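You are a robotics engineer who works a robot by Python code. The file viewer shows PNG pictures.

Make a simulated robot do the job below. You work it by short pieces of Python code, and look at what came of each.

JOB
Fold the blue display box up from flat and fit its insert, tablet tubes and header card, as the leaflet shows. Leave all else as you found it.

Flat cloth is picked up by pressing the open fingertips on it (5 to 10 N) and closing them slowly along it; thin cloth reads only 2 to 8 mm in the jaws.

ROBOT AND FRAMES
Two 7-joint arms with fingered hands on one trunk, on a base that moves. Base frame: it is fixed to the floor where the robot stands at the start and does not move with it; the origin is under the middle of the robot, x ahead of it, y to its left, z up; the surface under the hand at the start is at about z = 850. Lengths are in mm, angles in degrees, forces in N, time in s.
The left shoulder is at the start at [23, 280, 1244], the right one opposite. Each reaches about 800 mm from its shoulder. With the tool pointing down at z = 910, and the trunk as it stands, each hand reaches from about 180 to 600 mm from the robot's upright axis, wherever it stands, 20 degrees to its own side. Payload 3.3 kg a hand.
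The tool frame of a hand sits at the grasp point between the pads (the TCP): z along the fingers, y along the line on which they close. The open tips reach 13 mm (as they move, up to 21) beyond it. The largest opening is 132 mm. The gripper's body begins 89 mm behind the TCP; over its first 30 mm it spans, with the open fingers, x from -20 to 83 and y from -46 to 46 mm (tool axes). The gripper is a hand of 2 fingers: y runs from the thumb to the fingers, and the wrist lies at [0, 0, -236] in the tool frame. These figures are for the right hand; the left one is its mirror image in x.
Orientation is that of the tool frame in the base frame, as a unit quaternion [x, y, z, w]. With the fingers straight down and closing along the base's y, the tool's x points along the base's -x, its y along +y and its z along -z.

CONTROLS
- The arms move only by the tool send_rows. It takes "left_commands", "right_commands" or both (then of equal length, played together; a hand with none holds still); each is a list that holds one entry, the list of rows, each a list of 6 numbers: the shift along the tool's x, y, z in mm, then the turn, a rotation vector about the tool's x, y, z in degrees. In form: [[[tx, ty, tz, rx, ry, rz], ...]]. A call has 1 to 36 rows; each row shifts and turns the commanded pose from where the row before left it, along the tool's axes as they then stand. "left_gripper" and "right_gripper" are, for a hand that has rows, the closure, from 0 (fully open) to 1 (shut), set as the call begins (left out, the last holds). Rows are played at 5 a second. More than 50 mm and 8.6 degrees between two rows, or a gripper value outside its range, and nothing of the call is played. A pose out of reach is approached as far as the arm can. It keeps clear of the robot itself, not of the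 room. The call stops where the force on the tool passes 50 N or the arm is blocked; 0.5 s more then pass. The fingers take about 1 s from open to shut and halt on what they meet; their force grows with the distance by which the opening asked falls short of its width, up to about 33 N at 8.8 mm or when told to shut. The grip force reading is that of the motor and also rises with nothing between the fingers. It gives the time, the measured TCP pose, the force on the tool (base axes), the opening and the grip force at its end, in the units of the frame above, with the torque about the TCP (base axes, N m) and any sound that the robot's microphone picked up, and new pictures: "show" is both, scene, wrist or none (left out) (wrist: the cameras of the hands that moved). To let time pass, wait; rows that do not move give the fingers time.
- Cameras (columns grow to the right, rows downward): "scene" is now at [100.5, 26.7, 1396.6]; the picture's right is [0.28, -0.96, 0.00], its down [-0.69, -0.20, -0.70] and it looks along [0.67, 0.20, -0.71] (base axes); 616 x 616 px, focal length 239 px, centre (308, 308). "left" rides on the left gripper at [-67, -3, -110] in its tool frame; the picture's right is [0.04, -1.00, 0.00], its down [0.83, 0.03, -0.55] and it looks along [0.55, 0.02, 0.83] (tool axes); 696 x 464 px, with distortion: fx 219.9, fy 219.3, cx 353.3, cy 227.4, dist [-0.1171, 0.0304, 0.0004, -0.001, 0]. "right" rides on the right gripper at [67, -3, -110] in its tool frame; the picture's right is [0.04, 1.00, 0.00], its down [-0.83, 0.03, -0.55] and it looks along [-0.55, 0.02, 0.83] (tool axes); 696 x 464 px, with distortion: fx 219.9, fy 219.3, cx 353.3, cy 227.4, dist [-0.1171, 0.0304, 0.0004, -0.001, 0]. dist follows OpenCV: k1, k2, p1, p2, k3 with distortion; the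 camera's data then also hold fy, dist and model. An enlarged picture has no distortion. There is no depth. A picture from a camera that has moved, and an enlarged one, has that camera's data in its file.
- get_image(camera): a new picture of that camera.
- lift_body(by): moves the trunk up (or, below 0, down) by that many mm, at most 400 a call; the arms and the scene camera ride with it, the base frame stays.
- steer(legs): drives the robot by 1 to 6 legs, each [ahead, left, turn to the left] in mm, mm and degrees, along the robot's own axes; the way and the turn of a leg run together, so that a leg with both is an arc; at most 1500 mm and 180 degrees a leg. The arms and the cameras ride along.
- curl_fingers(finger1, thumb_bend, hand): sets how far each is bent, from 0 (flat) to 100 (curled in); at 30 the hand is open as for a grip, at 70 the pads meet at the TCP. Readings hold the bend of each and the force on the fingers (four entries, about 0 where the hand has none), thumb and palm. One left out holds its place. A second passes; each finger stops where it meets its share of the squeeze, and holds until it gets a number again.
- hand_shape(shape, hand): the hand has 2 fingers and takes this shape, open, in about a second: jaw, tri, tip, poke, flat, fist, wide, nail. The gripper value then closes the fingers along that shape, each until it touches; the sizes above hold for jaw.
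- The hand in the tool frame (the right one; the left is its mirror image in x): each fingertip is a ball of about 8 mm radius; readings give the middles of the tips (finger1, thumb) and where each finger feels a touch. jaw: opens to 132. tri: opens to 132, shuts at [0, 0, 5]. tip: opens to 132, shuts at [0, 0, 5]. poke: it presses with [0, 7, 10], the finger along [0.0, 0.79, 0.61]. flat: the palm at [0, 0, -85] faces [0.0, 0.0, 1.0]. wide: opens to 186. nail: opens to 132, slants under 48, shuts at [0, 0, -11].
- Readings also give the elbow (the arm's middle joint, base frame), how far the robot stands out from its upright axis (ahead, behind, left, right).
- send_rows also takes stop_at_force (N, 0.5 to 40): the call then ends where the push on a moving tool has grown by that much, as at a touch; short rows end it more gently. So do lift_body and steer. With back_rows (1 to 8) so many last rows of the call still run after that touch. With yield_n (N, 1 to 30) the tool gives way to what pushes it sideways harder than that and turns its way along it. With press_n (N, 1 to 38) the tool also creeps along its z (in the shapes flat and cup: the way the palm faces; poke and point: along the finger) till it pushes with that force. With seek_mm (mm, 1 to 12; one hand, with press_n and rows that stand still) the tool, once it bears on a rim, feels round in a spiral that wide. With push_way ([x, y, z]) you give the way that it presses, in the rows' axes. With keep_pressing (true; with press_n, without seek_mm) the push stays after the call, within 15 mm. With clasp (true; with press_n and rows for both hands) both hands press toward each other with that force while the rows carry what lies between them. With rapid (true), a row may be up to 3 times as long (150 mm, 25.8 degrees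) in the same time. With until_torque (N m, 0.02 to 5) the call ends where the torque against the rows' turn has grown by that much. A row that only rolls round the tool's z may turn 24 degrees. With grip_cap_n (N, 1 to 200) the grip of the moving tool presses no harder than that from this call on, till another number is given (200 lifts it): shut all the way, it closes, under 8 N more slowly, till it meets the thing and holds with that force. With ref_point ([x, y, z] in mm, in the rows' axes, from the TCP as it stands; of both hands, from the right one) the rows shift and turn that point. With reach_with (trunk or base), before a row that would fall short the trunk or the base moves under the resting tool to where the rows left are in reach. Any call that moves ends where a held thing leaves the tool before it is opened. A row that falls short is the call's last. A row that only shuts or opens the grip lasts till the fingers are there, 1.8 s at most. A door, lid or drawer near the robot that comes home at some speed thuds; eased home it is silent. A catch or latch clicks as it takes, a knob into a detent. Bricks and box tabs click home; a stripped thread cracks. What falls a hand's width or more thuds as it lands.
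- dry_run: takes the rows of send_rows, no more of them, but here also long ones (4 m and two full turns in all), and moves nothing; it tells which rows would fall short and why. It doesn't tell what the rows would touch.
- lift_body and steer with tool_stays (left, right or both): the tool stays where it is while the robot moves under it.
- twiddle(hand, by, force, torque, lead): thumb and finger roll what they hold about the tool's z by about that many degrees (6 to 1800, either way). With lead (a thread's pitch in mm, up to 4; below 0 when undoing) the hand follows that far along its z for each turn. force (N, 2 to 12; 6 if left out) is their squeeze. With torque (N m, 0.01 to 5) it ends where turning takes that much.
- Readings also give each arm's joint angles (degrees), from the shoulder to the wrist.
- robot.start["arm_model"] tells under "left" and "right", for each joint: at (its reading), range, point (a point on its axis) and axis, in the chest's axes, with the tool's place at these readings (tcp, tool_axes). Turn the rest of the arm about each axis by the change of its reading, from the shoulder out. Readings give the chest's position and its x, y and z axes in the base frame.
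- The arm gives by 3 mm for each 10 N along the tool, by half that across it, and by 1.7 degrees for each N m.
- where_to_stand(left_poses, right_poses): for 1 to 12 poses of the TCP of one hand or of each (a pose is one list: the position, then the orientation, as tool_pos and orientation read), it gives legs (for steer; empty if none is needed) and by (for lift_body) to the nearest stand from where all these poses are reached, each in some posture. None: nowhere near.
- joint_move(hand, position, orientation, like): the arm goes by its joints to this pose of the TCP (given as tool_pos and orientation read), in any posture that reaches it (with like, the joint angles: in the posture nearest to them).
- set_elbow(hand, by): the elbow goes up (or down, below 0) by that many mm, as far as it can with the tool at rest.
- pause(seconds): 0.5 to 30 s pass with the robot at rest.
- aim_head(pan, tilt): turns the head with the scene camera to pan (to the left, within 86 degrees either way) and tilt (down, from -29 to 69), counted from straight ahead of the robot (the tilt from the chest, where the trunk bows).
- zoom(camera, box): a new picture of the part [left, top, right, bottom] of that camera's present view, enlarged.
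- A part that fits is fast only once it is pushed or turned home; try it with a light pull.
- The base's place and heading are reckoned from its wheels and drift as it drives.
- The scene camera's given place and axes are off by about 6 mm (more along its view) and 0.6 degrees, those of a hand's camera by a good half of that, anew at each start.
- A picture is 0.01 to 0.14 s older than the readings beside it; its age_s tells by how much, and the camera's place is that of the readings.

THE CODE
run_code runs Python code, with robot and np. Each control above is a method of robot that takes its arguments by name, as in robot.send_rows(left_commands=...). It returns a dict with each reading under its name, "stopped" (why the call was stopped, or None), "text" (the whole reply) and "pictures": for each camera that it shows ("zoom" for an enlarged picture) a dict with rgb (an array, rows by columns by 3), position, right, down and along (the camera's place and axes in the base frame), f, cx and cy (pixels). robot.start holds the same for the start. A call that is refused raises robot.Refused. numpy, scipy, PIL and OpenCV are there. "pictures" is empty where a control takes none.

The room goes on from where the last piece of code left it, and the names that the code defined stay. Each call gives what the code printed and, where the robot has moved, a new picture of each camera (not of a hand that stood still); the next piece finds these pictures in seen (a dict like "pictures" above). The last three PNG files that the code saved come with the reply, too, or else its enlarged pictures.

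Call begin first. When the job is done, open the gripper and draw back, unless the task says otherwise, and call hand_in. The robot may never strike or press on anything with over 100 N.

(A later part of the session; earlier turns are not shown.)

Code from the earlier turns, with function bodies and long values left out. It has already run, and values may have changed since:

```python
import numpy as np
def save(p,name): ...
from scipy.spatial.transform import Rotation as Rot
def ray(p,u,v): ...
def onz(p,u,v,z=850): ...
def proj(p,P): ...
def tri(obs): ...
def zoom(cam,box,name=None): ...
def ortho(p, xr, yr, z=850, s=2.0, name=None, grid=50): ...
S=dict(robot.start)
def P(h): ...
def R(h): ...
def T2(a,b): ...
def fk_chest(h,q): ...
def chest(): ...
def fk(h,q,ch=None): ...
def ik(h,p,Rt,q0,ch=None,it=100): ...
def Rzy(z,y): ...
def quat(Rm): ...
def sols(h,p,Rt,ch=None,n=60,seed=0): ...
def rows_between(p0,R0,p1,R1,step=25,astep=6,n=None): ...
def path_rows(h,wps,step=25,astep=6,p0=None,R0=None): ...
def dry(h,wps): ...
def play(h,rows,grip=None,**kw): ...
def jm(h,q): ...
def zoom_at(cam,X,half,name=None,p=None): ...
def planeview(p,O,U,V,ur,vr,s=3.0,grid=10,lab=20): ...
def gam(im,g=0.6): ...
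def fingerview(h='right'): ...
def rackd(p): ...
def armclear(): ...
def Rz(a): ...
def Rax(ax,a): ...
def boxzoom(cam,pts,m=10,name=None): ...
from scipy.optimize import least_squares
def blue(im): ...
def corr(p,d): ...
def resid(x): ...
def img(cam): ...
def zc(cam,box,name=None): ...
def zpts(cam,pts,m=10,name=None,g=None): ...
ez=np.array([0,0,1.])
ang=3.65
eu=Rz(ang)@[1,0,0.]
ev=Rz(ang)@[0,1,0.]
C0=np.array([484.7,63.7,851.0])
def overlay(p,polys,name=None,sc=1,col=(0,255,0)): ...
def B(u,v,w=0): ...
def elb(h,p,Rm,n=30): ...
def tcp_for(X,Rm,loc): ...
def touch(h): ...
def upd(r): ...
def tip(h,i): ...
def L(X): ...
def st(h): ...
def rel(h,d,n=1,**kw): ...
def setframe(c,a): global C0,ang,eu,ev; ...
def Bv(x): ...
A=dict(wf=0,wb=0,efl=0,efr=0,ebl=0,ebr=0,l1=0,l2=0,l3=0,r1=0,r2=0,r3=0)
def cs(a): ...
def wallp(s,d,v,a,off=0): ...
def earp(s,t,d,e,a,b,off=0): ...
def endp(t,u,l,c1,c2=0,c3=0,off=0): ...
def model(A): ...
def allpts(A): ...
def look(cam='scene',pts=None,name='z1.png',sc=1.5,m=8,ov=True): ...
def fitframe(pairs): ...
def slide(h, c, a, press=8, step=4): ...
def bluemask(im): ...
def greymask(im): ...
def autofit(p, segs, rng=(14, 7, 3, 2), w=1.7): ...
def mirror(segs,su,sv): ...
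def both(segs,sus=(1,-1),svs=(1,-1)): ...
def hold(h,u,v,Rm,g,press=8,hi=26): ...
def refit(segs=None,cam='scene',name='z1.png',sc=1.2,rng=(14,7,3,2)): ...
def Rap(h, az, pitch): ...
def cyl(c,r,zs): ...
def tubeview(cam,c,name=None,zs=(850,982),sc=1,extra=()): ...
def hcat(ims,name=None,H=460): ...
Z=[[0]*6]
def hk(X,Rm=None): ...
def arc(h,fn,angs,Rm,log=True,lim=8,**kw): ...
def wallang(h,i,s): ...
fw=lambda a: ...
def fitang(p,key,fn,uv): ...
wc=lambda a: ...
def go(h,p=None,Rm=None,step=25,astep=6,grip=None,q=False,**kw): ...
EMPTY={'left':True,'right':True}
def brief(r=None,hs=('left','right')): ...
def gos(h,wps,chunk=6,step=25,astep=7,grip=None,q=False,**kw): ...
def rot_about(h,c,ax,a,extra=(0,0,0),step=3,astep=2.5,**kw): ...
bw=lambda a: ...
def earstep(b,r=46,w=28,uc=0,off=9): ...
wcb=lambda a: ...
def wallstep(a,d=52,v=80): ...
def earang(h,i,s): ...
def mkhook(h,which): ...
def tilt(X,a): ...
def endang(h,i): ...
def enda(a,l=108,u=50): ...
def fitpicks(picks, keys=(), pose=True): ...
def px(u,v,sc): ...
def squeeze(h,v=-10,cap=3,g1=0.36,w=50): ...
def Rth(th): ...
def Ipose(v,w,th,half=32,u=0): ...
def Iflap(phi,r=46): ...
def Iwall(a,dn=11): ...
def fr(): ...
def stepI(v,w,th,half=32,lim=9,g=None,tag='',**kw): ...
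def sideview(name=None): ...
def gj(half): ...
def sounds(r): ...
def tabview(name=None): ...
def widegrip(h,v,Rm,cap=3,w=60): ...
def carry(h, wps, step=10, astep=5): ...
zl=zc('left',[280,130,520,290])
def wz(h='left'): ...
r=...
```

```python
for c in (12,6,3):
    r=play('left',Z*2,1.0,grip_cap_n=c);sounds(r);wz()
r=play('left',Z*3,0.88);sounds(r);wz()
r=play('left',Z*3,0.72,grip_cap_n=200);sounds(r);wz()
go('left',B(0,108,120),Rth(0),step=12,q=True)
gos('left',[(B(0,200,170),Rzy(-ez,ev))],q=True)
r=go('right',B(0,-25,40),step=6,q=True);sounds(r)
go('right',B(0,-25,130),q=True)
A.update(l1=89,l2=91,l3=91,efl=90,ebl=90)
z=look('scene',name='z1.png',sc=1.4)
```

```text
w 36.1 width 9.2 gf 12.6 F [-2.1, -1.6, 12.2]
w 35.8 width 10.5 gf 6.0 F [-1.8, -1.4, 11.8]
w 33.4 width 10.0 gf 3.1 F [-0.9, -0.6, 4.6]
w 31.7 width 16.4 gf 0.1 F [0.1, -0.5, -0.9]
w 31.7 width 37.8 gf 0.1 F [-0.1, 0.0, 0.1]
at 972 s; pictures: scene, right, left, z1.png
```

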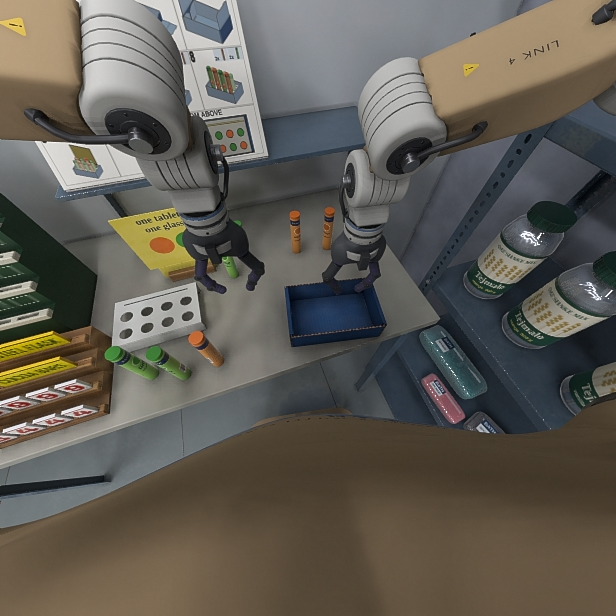

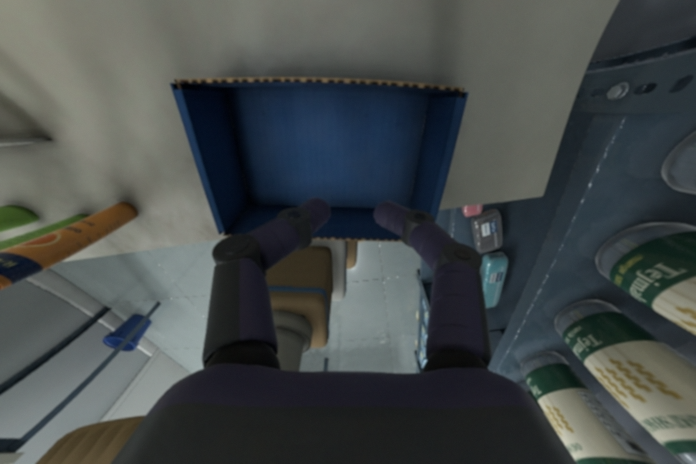

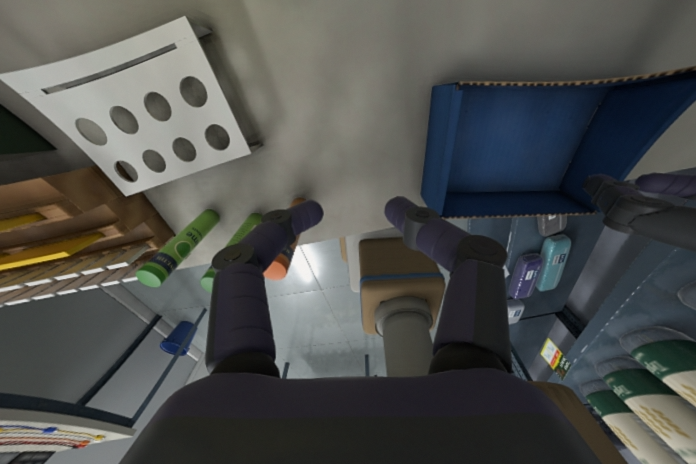

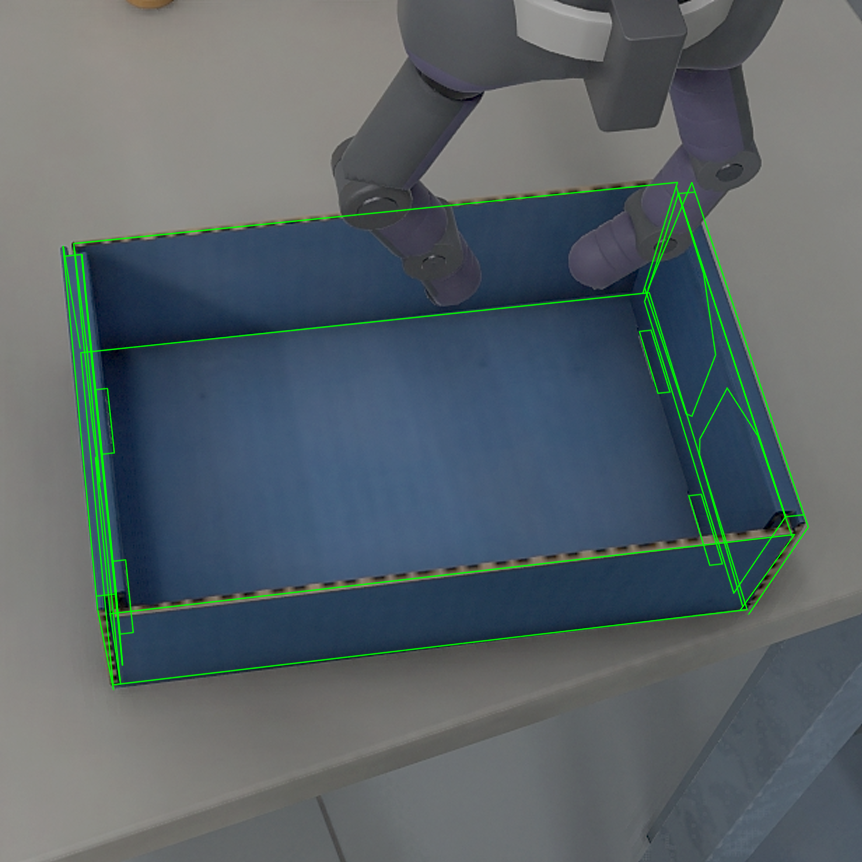

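```python
gos('left',[(B(0,290,200),Rzy(-ez,ev))],q=True)
Rm=Rzy(-ez,-eu)
gos('right',[(B(0,0,130),Rm)],chunk=5,astep=8)
upd(robot.hand_shape(shape='wide',hand='right'));play('right',Z*4,0.1)
st('right')
print(dry('right',[(np.r_[425,50,911],Rz(45)@Rm),(np.r_[440,70,911],Rz(90)@Rm),(np.r_[440,80,911],Rz(135)@Rm),(np.r_[440,80,911],Rz(181)@Rm)]))
widegrip('right',0,Rm)
z=look('scene',name='z1.png',sc=1.2)
```

```text
right t 976.9 p [409.8  22.2 981.4] z [0.0, -0.0, -1.0] y [-1.0, 0.02, -0.0] F [0.6, 0.2, 0.9] w 26.8 gf 0.1
   elbow [331.9, -164.6, 1338.2] rack 119 q [112.2, 8.7, -109.1, 99.5, -71.2, 17.8, 1.2]
right tips [-89.5   0.6 136.2] [ 93.4   1.7 137.7] F [-1.1 -0.1  0.6] ff 0.0 0.1 touch None
every row is in reach
right fingertips at the last pose, as now bent (base frame): [[531.0, 79.0, 916.0], [348.0, 81.0, 917.0]]
None
right tips [-76.2   0.8  59.2] [78.1  2.1 59.6] F [-0.7 -0.   2.4] ff 3.3 3.0 touch [[0.1, 69.7, -1.7], [-0.2, -68.7, -2.3]]
at 986 s; pictures: scene, right, left, z1.png
```

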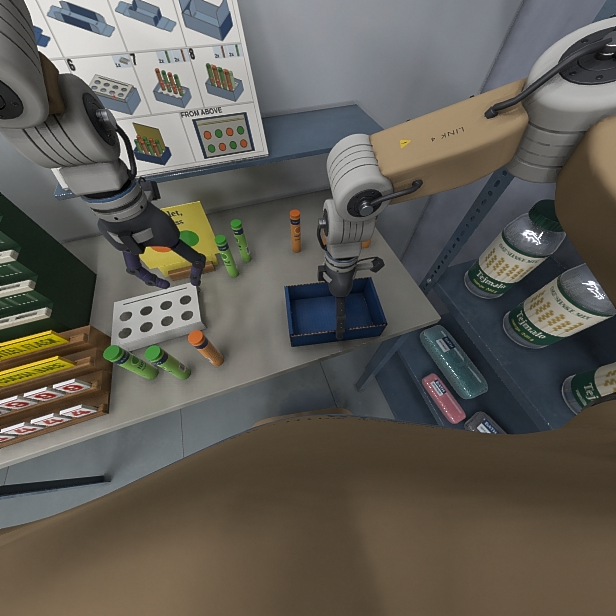

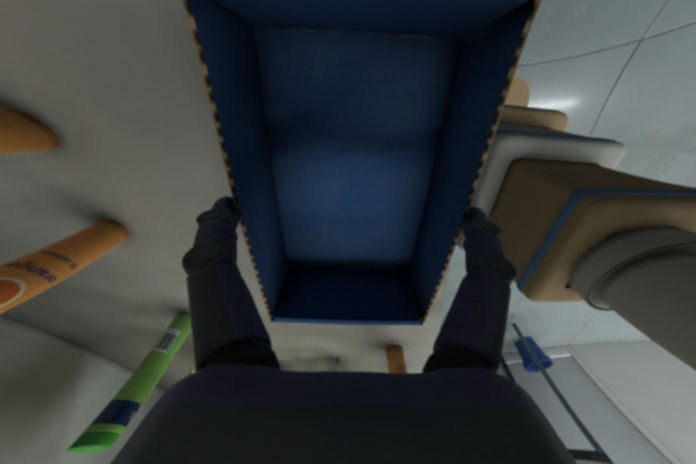

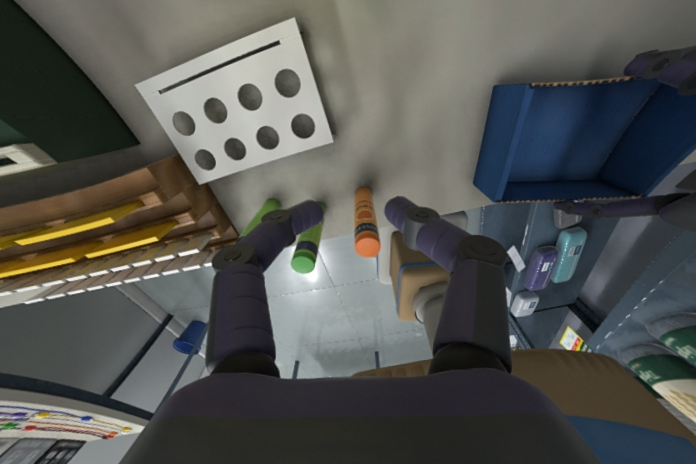

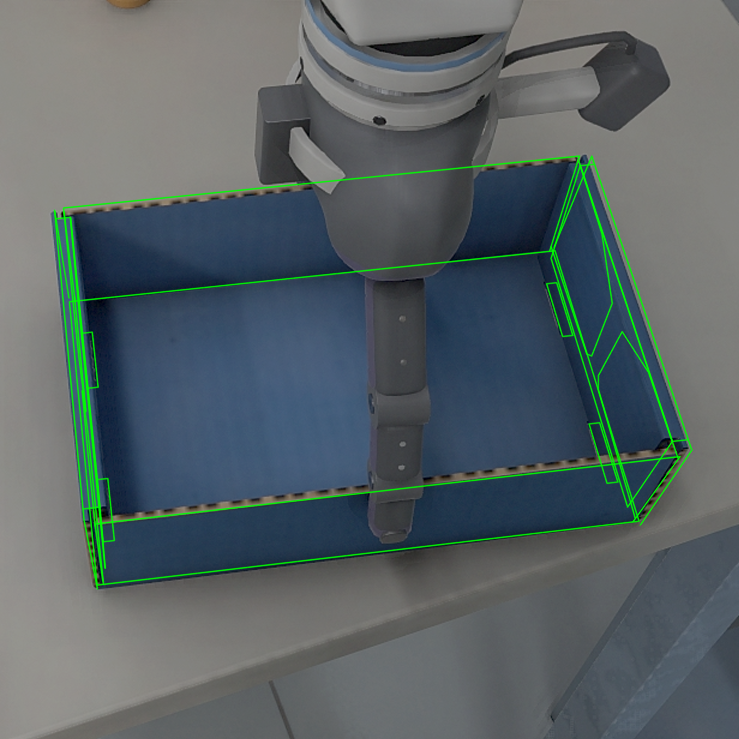

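```python
EMPTY['right']=False
carry('right',[((425,50),25),((435,70),90),((435,80),135),((435,80),182)])
EMPTY['right']=True
setframe(C0,ang-180);print(C0,ang)
A['wf']=A['wb']=90
z=look('scene',name='z1.png',sc=1.2)
```

```text
right tips [-74.3   1.   56.4] [78.4  1.5 57.6] F [-0.5 -0.1  1.2] ff 3.3 3.4 touch [[0.0, 69.1, -2.9], [-0.1, -69.1, -2.0]]
[436.1  81.1 851. ] 0.09028485269595876
at 996 s; pictures: scene, right, z1.png
```

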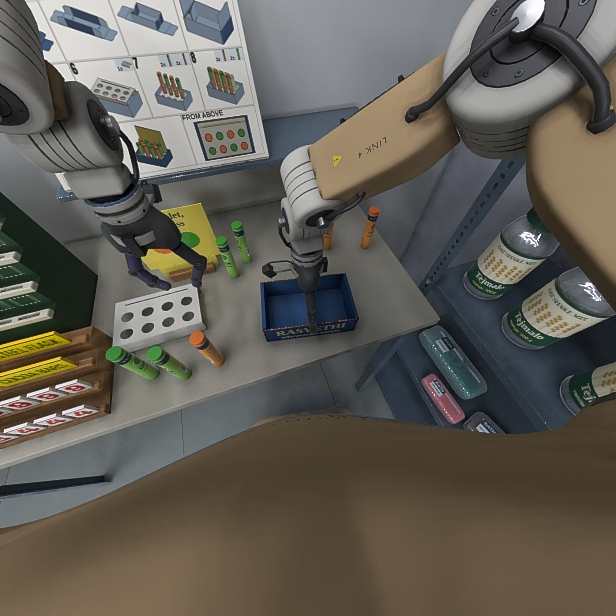

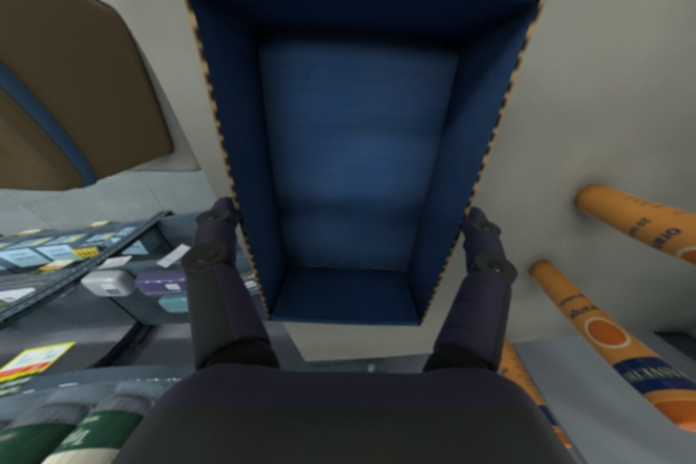

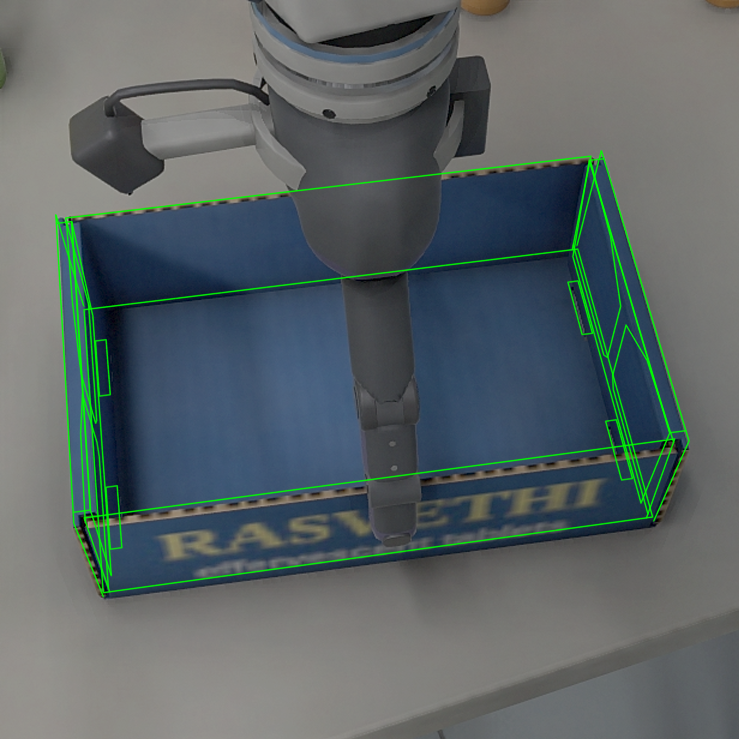

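```python
play('right',Z*3,0.24);play('right',Z*3,0.1,grip_cap_n=200);st('right')
go('right',P('right')+[0,0,70],step=10,q=True)
upd(robot.hand_shape(shape='jaw',hand='right'))
gos('right',[(np.r_[400,-20,1030],Rzy(-ez,-ev))],grip=0.7,chunk=5,astep=8)
zi=zpts('scene',[(380,320,850),(560,320,890),(560,560,890),(380,560,850)],5,g=1.0)
zl=zpts('left',[(380,320,850),(560,320,890),(560,560,890),(380,560,850)],5,g=1.0)
save(zi,'z1.png');save(zl,'z2.png');print(zi['rgb'].shape,zl['rgb'].shape)
```

```text
right tips [90.2 -0.9 66. ] [-93.4  -1.2  67.5] F [ 0.7 -0.4 -0.3] ff 0.0 0.1 touch None
ELBOW NEAR RACK 86.9285 [299.5, -202.9, 1404.0]
right t 1005.9 p [ 400.5  -20.5 1030. ] z [0.0, 0.01, -1.0] y [0.01, -1.0, -0.01] F [-0.2, 0.4, 1.0] w 39.6 gf 0.0
Traceback (most recent call last):
  File "code114", line 5, in <module>
    gos('right',[(np.r_[400,-20,1030],Rzy(-ez,-ev))],grip=0.7,chunk=5,astep=8)
    ~~~^^^^^^^^^^^^^^^^^^^^^^^^^^^^^^^^^^^^^^^^^^^^^^^^^^^^^^^^^^^^^^^^^^^^^^^
  File "code59", line 33, in gos
    print('ELBOW NEAR RACK',armclear(),S['right_elbow']);brief(r,[h]);raise RuntimeError('rack')
                                                                      ^^^^^^^^^^^^^^^^^^^^^^^^^^
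RuntimeError: rack
at 1006 s; pictures: scene, right
```

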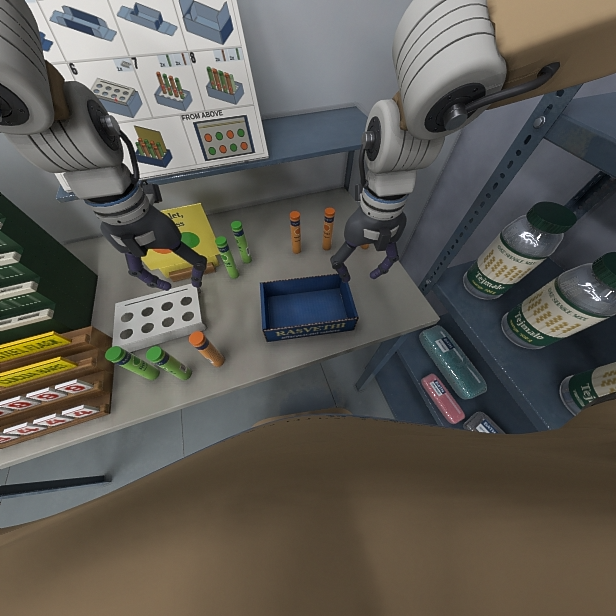

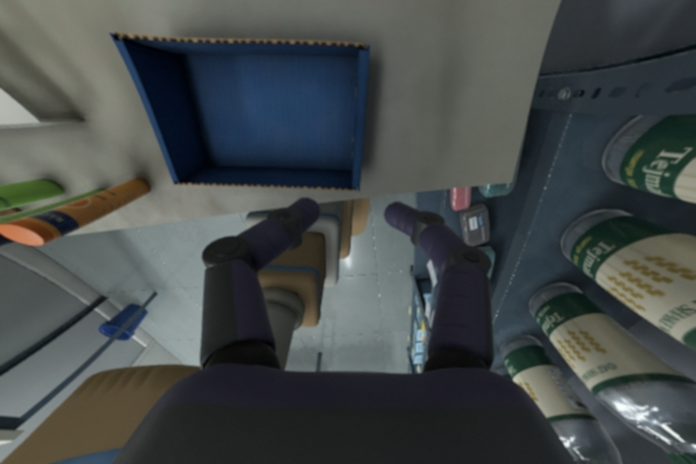

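```python
gos('left',[(np.r_[400,400,1060],Rzy(-ez,[0,1,0]))],q=False)
box=[(380,320,850),(560,320,890),(560,560,890),(380,560,850)]
zi=zpts('scene',box,5,g=1.0)
zl=zpts('left',box,5,g=1.0)
save(zi,'z1.png');save(zl,'z2.png');print(zi['rgb'].shape,zl['rgb'].shape)
```

```text
left t 1007.8 p [ 402.1  399.4 1059.4] z [0.0, -0.01, -1.0] y [0.0, 1.0, -0.01] F [0.1, 0.3, -1.1] w 37.8 gf 0.0
   elbow [265.3, 558.5, 1400.0] rack 88 q [130.9, 34.8, -119.0, 113.0, -73.2, 27.7, -106.0]
(616, 616, 3) (460, 696, 3)
at 1008 s; pictures: scene, left, z1.png, z2.png
```

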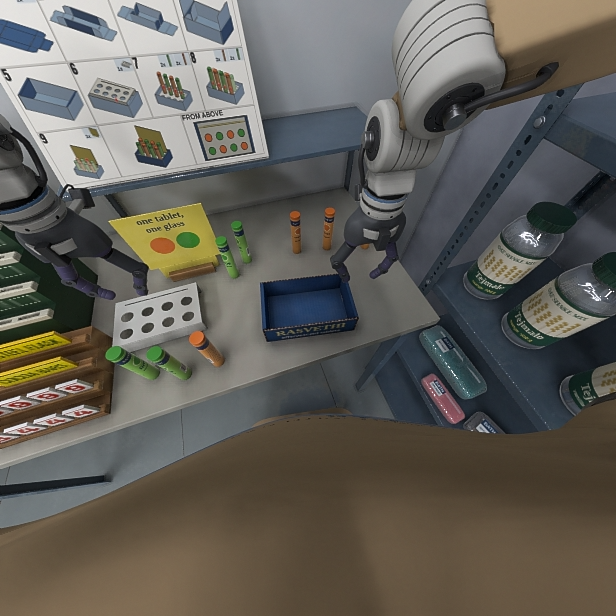

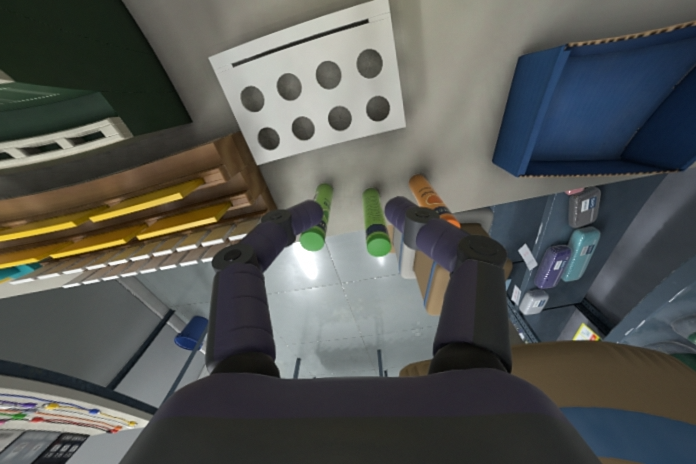

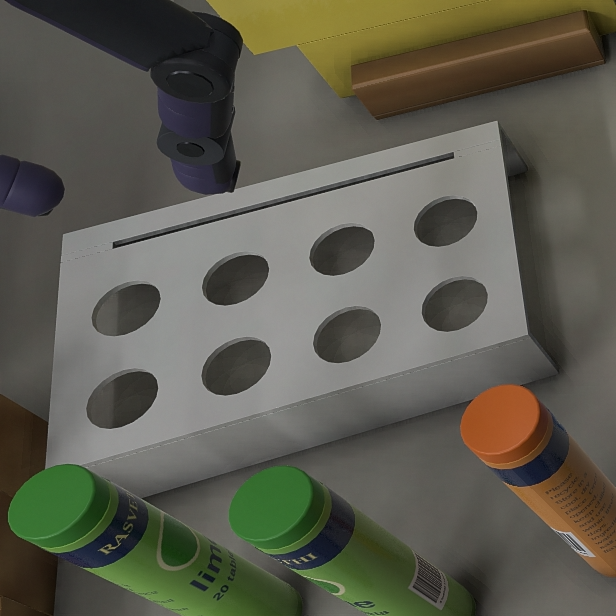

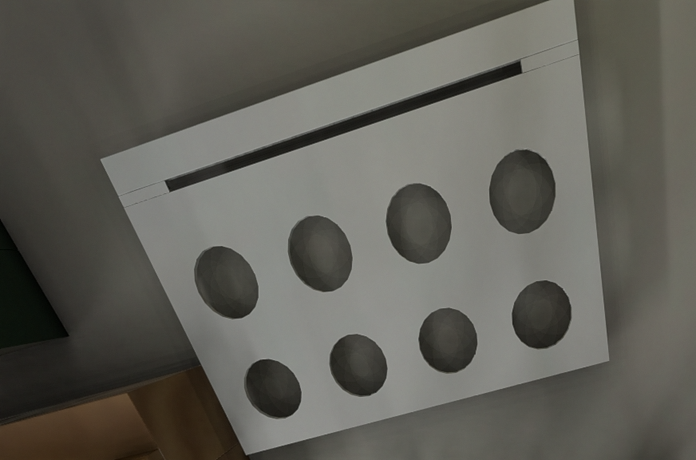

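```python
pi={'BL':((63,235),(100,158.5)),'BR':((497.5,121),(573.5,-4)),'FR':((527.5,334),(609,360.5)),
'sL':((113,244.5),(167.5,186)),'sR':((453.5,155),(521.5,67)),
'b1':((126,308),(226.5,282.5)),'b2':((235.5,278.5),(320.5,253.5)),'b3':((342,249.5),(419,223)),'b4':((445.5,221),(522,191.5)),
'f1':((122,399),(273,388.5)),'f2':((236.5,366),(358.5,365)),'f3':((347,334),(448,340)),'f4':((454.5,303.5),(542,314.5))}
IP={}
for k,(a,b) in pi.items():
    IP[k],e=tri([(zi,*a),(zl,*b)]);print(k,IP[k],e)
print(onz(zi,559,372),onz(zi,527,171),onz(zl,246.5,454,np.mean([p[2] for p in IP.values()])))
```

```text
BL [509.6 552.6 889.1] [0.6, 0.6]
BR [545.8 358.9 892.2] [0.6, 0.6]
FR [423.6 334.8 891.9] [0.8, 0.8]
sL [499.4 527.  891. ] [0.5, 0.5]
sR [528.3 377.9 891.9] [0.7, 0.7]
b1 [464.1 513.5 890.2] [0.7, 0.7]
b2 [473.  468.1 890.2] [0.9, 0.9]
b3 [482.  422.8 890.5] [1.0, 1.0]
b4 [490.8 377.7 890.8] [0.9, 0.9]
f1 [417.8 504.4 889.9] [0.8, 0.8]
f2 [426.8 458.9 890.4] [0.8, 0.8]
f3 [435.9 413.6 890.8] [0.9, 0.9]
f4 [444.7 368.4 891.2] [1.0, 1.0]
[425.6 336.6 850. ] [545.7 360.8 850. ] [385.9 526.4 890.8]
at 1008 s; pictures: none, as the robot has not moved
```

```python
ID=dict(hu=62,hv=98.5,ub=11.4,uf=-35.7,pv=46.2,us=48.4,sv=76,r=15,H=40,sw=2.2)
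def circ(u,v,r,w=0): return [(u+r*np.cos(t),v+r*np.sin(t),w) for t in np.linspace(0,2*np.pi,25)]
def insloc(D=None):
    D=D or ID;hu,hv,H=D['hu'],D['hv'],D['H']
    ps=[[(-hu,-hv,0),(hu,-hv,0),(hu,hv,0),(-hu,hv,0),(-hu,-hv,0)]]
    for s in(-1,1): ps.append([(s*hu,-hv,0),(s*hu,-hv,-H),(s*hu,hv,-H),(s*hu,hv,0)])
    ps.append([(D['us']+a*D['sw'],b*D['sv'],0) for a,b in((-1,-1),(1,-1),(1,1),(-1,1),(-1,-1))])
    for u in(D['ub'],D['uf']):
        for k in(-1.5,-.5,.5,1.5): ps.append(circ(u,k*D['pv'],D['r']))
    return ps
def insmodel(c,Rm): return [[c+Rm@np.array(x,float) for x in p] for p in insloc()]
def inspt(k,D):
    if k[0] in 'bf': return (D['ub'] if k[0]=='b' else D['uf'],(2.5-int(k[1]))*D['pv'],0)
    if k[0]=='s': return (D['us'],D['sv']*(1 if k[1]=='L' else -1),0)
    return (D['hu']*(1 if k[0]=='B' else -1),D['hv']*(1 if k[1]=='L' else -1),-D['H'] if len(k)>2 else 0)
def fitins(obs,c,a,keys=(),full=False,fixz=False):
    def un(x):
        D=dict(ID);D.update({k:x[6+i] for i,k in enumerate(keys)})
        return np.array([x[0],x[1],c[2] if fixz else x[2]]),Rz(x[3])@(Rot.from_rotvec(np.radians([x[4],x[5],0])).as_matrix() if full else np.eye(3)),D
    x0=np.r_[c,a,0,0,[ID[k] for k in keys]].astype(float)
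    def f(x):
        cc,Rm,D=un(x);out=[]
        for p,k,uv in obs:
            X=cc+Rm@np.array(inspt(k,D));o,d=ray(p,*uv);e=X-o;out+=list(e-d*(e@d))
        return np.r_[out,1e-3*(x-x0)]
    s=least_squares(f,x0);cc,Rm,D=un(s.x);res=np.linalg.norm(f(s.x)[:-len(x0)].reshape(-1,3),axis=1)
    print(cc,'ang %.2f tilt %.2f %.2f'%tuple(s.x[3:6]),{k:round(D[k],1) for k in keys},'res %.2f max %.2f'%(res.mean(),res.max()))
    return cc,Rm,D
obs=[(zi,k,v[0]) for k,v in pi.items()]+[(zl,k,v[1]) for k,v in pi.items()]+[(zl,'FL',(246.5,454))]
Ic,IR,D=fitins(obs,np.array([466.3,443.3,890.7]),11,('hu','hv','ub','uf','pv','us','sv'))
ID.update(D)
overlay(zi,insmodel(Ic,IR),'z1.png',1.5);overlay(zl,insmodel(Ic,IR),'z2.png',1.5);
```

```text
[466.2 443.1 890.9] ang 11.19 tilt 0.00 -0.00 {'hu': np.float64(62.6), 'hv': np.float64(97.8), 'ub': np.float64(11.4), 'uf': np.float64(-35.6), 'pv': np.float64(46.0), 'us': np.float64(48.8), 'sv': np.float64(75.9)} res 0.84 max 1.08
at 1008 s; pictures: z1.png, z2.png
```

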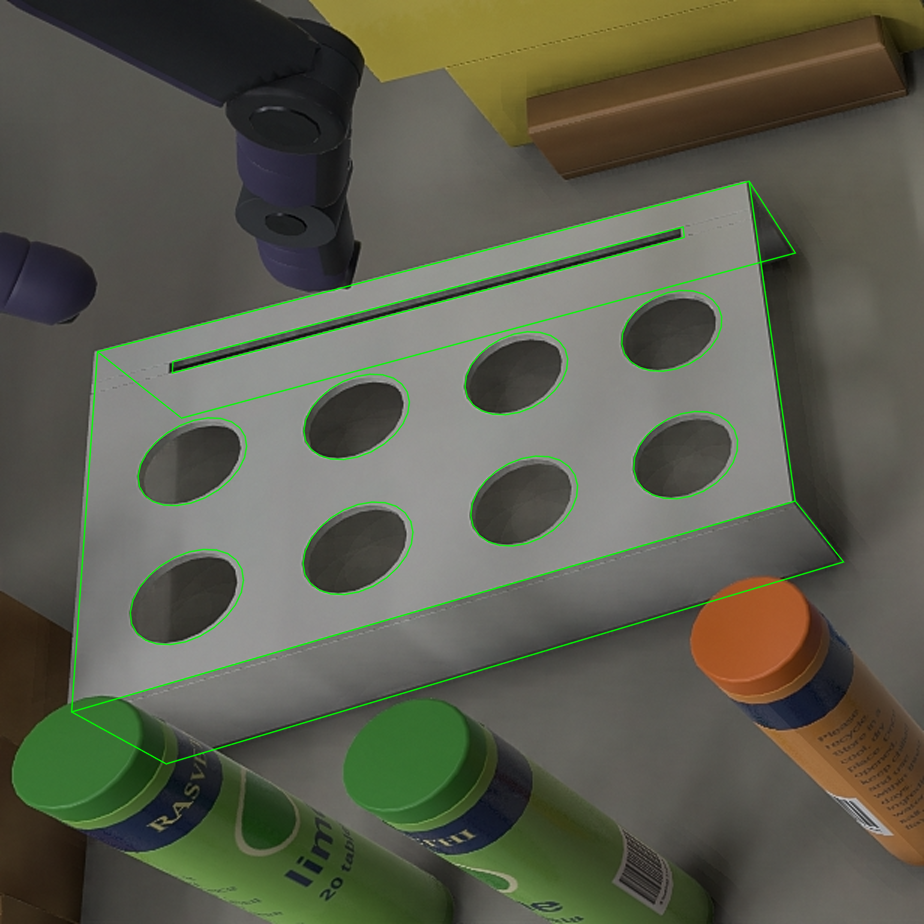

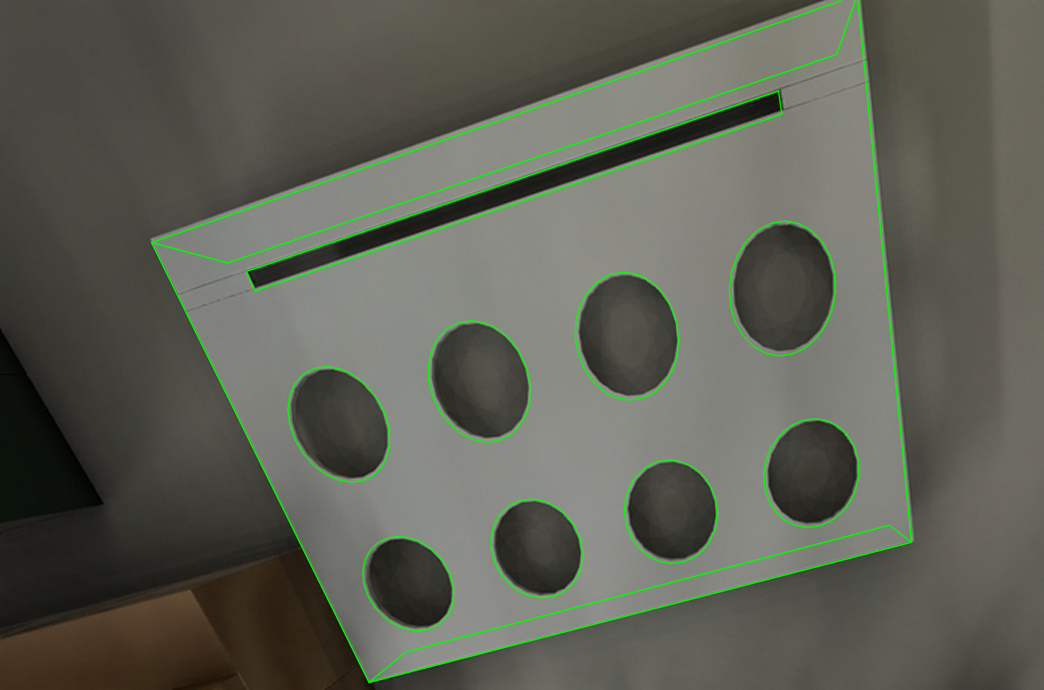

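```python
ID['r']=14.4
iu,iv=IR[:,0],IR[:,1]
Rm=Rzy(-ez,-iu)
print(Rm[:,0])
Rm=Rzy(-ez,iu) if (Rzy(-ez,iu)[:,0]@iv)>0 else Rzy(-ez,-iu)
print(Rm)
dry('left',[(np.r_[460,300,1060],Rm),(np.r_[470,270,960],Rm)])
print(S['left_joint angles'],S["left joints allow a turn about the tool's z of"])
```

```text
[ 0.2 -1.   0. ]
[[-0.2  1.  -0. ]
 [ 1.   0.2 -0. ]
 [ 0.   0.  -1. ]]
every row is in reach
left fingertips at the last pose, as now bent (base frame): [[494.0, 277.0, 953.0], [442.0, 266.0, 954.0]]
[130.9, 34.8, -119.0, 113.0, -73.2, 27.7, -106.0] [70.0, -280.0]
at 1008 s; pictures: scene
```

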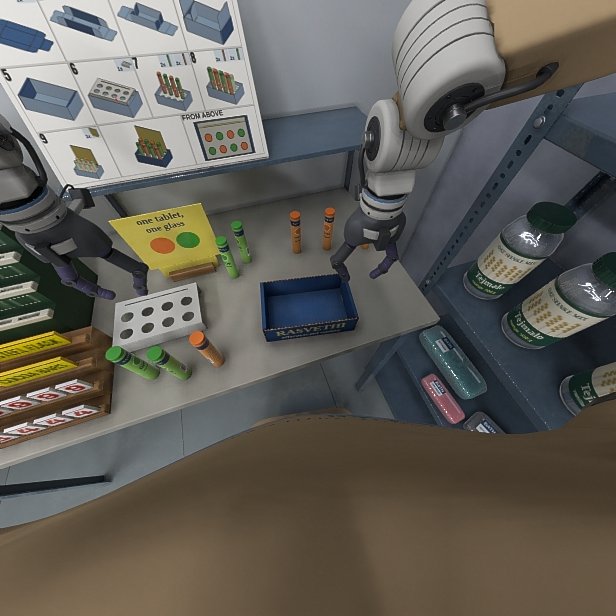

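```python
gos('right',[(np.r_[430,60,1000],Rzy(-ez,-ev)),(np.r_[450,110,950],Rzy(-ez,-eu))],grip=0.3,chunk=5,astep=8)
z=zpts('right',[Ic+IR@[s*63,-98,w] for s in(-1,1) for w in (0,-40)]+[Ic+IR@[0,98,0]],8,g=0.7)
save(z,'z1.png')
```

```text
right t 1013.2 p [449.5 109.2 949.2] z [-0.01, 0.0, -1.0] y [-1.0, 0.0, 0.01] F [0.5, 0.2, 0.6] w 90.9 gf 0.1
   elbow [336.0, -63.9, 1292.5] rack 218 q [103.9, -11.5, -111.4, 65.9, -72.9, 21.6, -11.9]
at 1013 s; pictures: scene, right, z1.png
```

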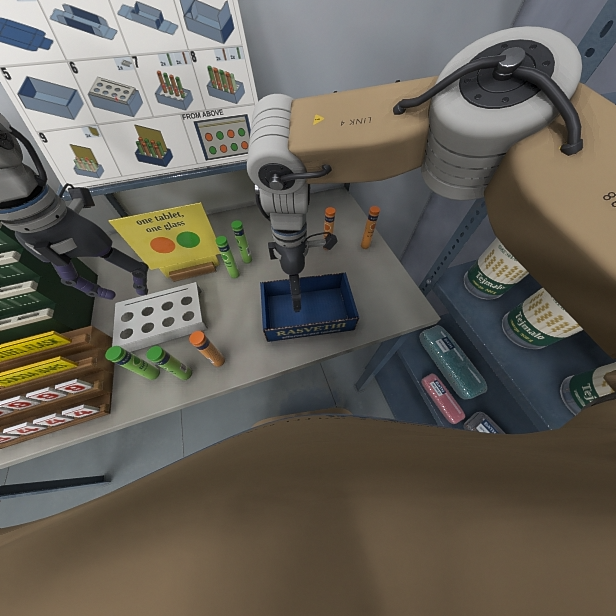

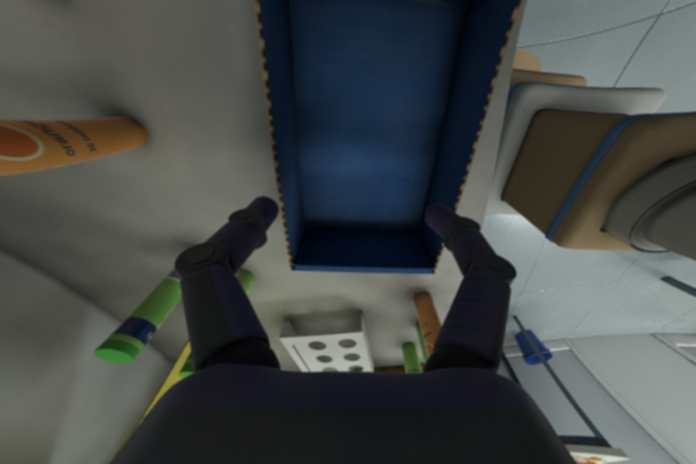

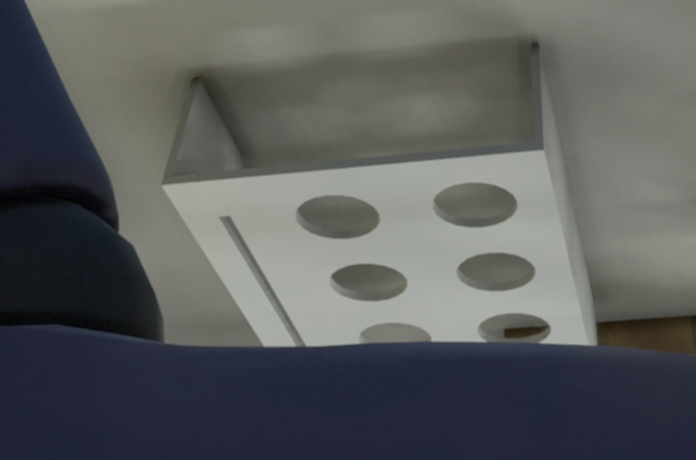

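```python
gos('right',[(np.r_[430,20,1000],Rzy(-ez,-eu))],chunk=5,astep=8,grip=0.5)
r=upd(robot.steer(legs=[[25,0,0]]));print(r['text'][:400])
def Iw(u,v,w=0): return Ic+IR@np.array([u,v,w],float)
h1=Iw(ID['uf'],1.5*ID['pv']);h2=Iw(ID['ub'],-0.5*ID['pv'])
yd=(h1-h2)/np.linalg.norm(h1-h2);mid=(h1+h2)/2;print(h1,h2,np.linalg.norm(h1-h2),mid,gj(51.6),gj(45))
Rg=Rzy(-ez,yd)
gos('left',[(np.r_[mid[:2],1020],Rg)],grip=gj(50))
gos('left',[(np.r_[mid[:2],915],Rg)],step=15)
print(tip('left',0),tip('left',1))
zi=zpts('scene',[Iw(s*63,t*98,w) for s in(-1,1) for t in(-1,1) for w in(0,-40)],5);zl=img('left')
overlay(zi,insmodel(Ic,IR),'z1.png',1.5);overlay(zl,insmodel(Ic,IR),'z2.png',2);
```

```text
right t 1014.7 p [ 428.4   20.4 1000.8] z [0.0, 0.0, -1.0] y [-1.0, -0.0, -0.0] F [0.4, -0.5, 1.1] w 65.7 gf 0.0
   elbow [328.7, -159.2, 1359.7] rack 125 q [116.6, 7.6, -113.4, 94.6, -68.1, 23.5, -3.8]
t: 1016.2
left_tool_pos: [425.8, 401.3, 1058.7]
left_orientation: [0.0, 1.0, -0.003, 0.001]
left_force: [-0.9, 0.0, 0.4]
left_wrist_torque: [0.02, -0.04, -0.01]
left_grip_width: 37.8
left_finger_force: 0.0
left_shape: jaw
left_bend: [59.0, 58.0]
left_finger forces: [0.1, 0.1, 0.0, 0.0, 0.0, 0.0]
left_fingertips: [[-0.3, 25.4, 4.5], [-0.1, -27.3, 4.2]]
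left_joint angles: [132.1, 34.4, -120.5, 113.1
[417.9 503.9 890.9] [481.8 422.7 890.9] 103.39385280734554 [449.8 463.3 890.9] 0.3474452554744526 0.4441176470588235
left t 1018.4 p [ 449.9  462.  1020.9] z [-0.0, 0.0, -1.0] y [-0.62, 0.79, 0.0] F [-0.2, 0.3, 0.1] w 81.3 gf 0.0
   elbow [286.1, 590.2, 1364.9] rack 121 q [125.7, 41.1, -123.7, 105.3, -74.5, 22.0, -82.4]
left t 1020.5 p [450.2 463.7 914.7] z [0.0, 0.0, -1.0] y [-0.62, 0.79, 0.0] F [-0.5, -0.5, 0.3] w 81.4 gf 0.1
   elbow [311.5, 588.8, 1303.3] rack 121 q [109.2, 41.9, -124.8, 103.3, -65.4, 7.9, -82.8]
[420.  501.6 910.1] [481.4 424.3 911. ]
at 1020 s; pictures: scene, right, left, z1.png, z2.png
```

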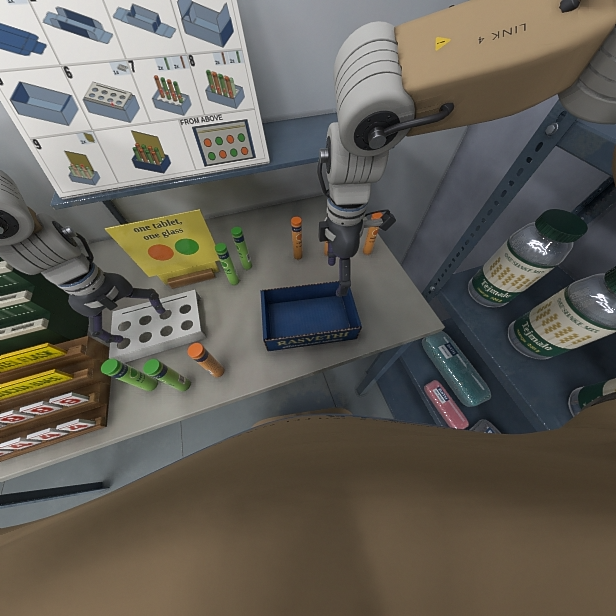

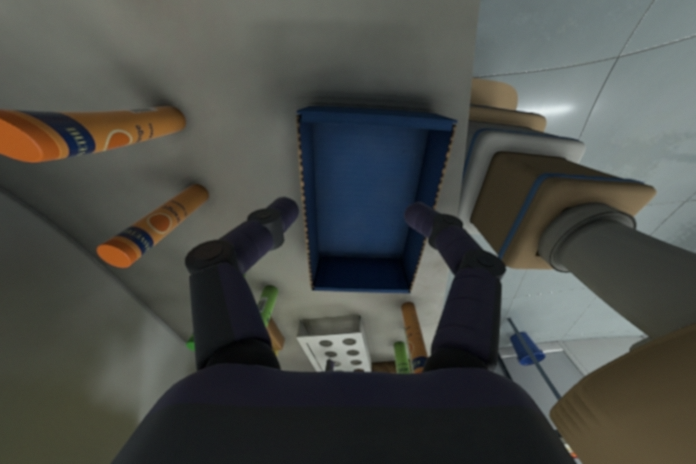

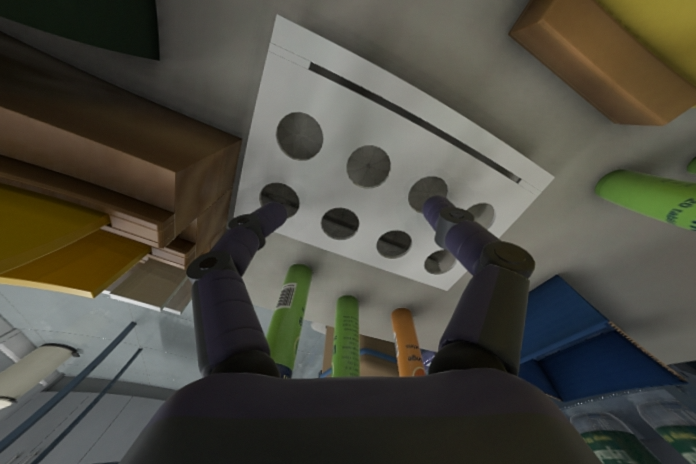

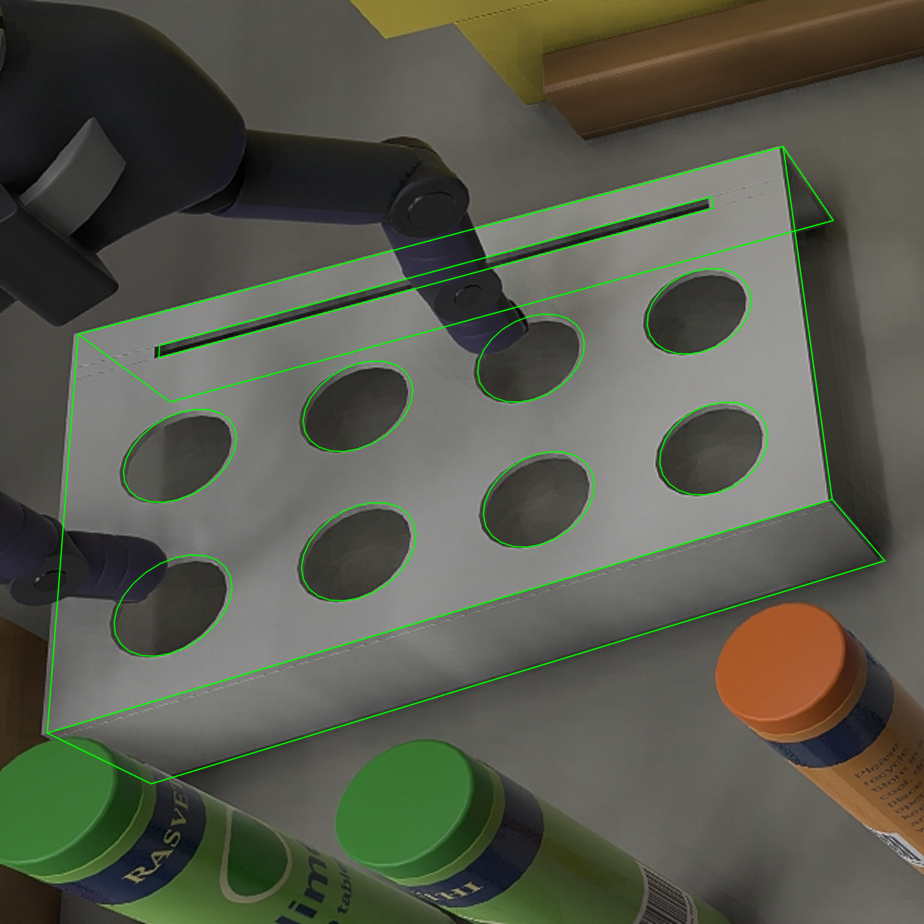

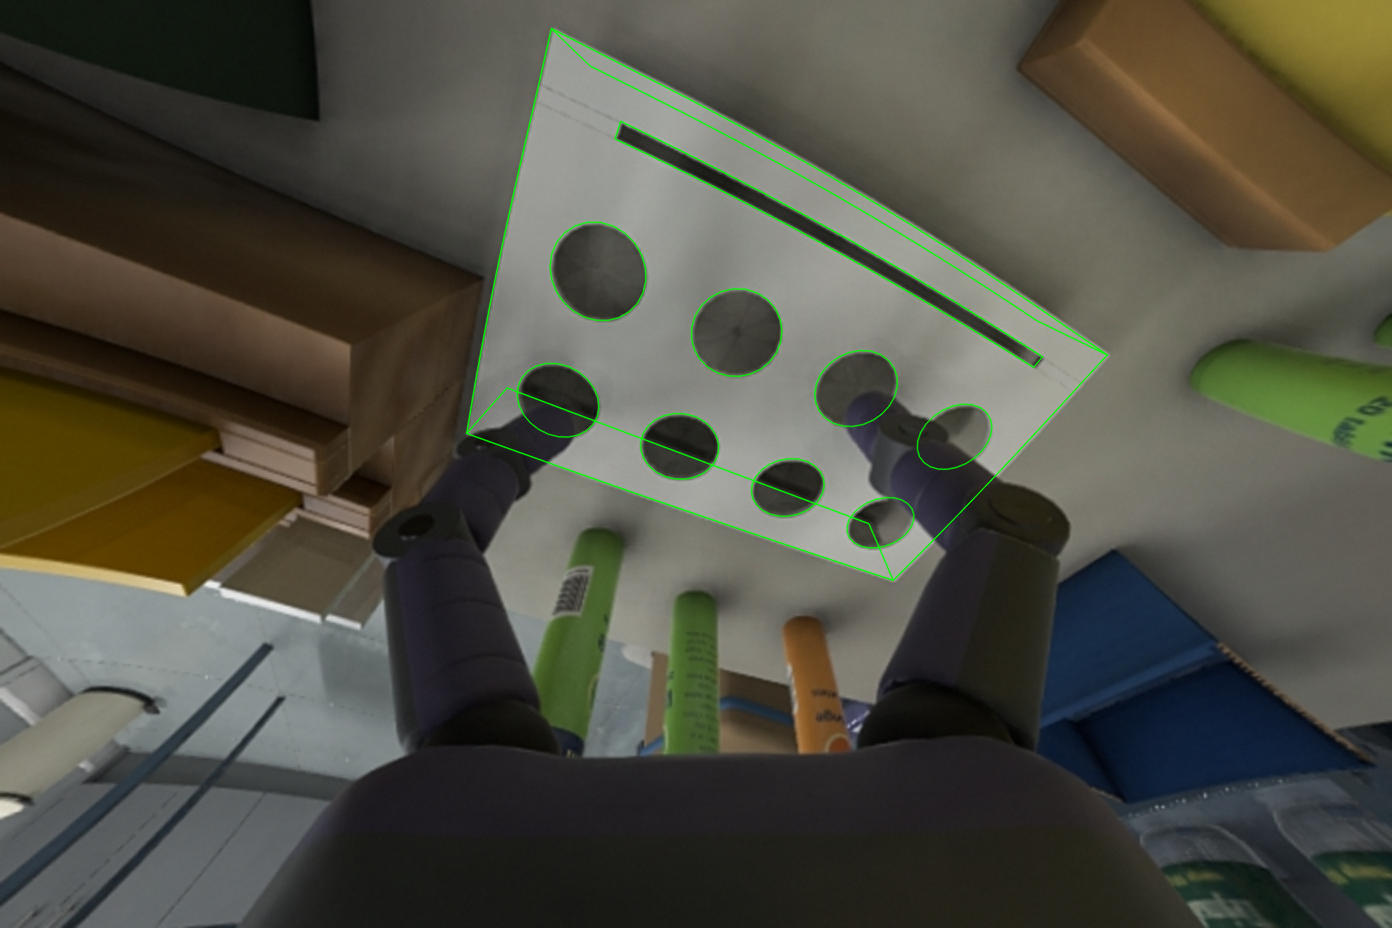

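```python
print(onz(zl,241,138,850))
r=go('left',np.r_[mid[:2],893],Rg,step=3,stop_at_force=2.5)
print(tip('left',0),tip('left',1),touch('left'))
if not r['stopped']:
    for g in (0.41,0.45,0.5,0.55):
        r=play('left',Z*3,g,grip_cap_n=6);print(g,tip('left',0),tip('left',1),S['left_finger forces'][:2],S['left_grip_width'],S['left_force'],touch('left'))
zi=zpts('scene',[Iw(s*63,t*98,w) for s in(-1,1) for t in(-1,1) for w in(0,-40)],5);zl=img('left')
overlay(zi,insmodel(Ic,IR),'z1.png',1.5);
```

```text
[425.3 554.3 850. ]
left t 1022.6 p [449.2 462.2 892.5] z [-0.0, 0.0, -1.0] y [-0.62, 0.78, 0.0] F [-0.1, 0.7, -1.4] w 81.4 gf 0.0
   elbow [315.2, 589.3, 1287.3] q [105.8, 41.4, -125.2, 102.0, -63.2, 5.7, -82.8]
[418.7 499.9 888.1] [480.8 423.1 888.6] None
0.41 [420.9 498.  888.2] [478.8 425.8 888.5] [0.0, 0.1] 77.1 [0.0, 0.3, 0.3] None
0.45 [421.  497.6 887.4] [476.8 427.8 888.4] [0.0, 0.0] 72.5 [0.1, -0.8, 0.8] None
0.5 [422.9 495.8 888.7] [475.9 429.6 887.7] [2.9, 0.1] 67.1 [0.0, 0.1, -0.1] [[1.5, 35.9, 5.5], [-0.6, -36.1, 4.9]]
0.55 [423.8 494.4 887.6] [474.8 430.  887.5] [5.5, 0.0] 65.7 [0.4, 0.6, 0.9] [[1.6, 36.5, 4.8], [-1.2, -36.7, 5.2]]
at 1027 s; pictures: scene, left, z1.png
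```

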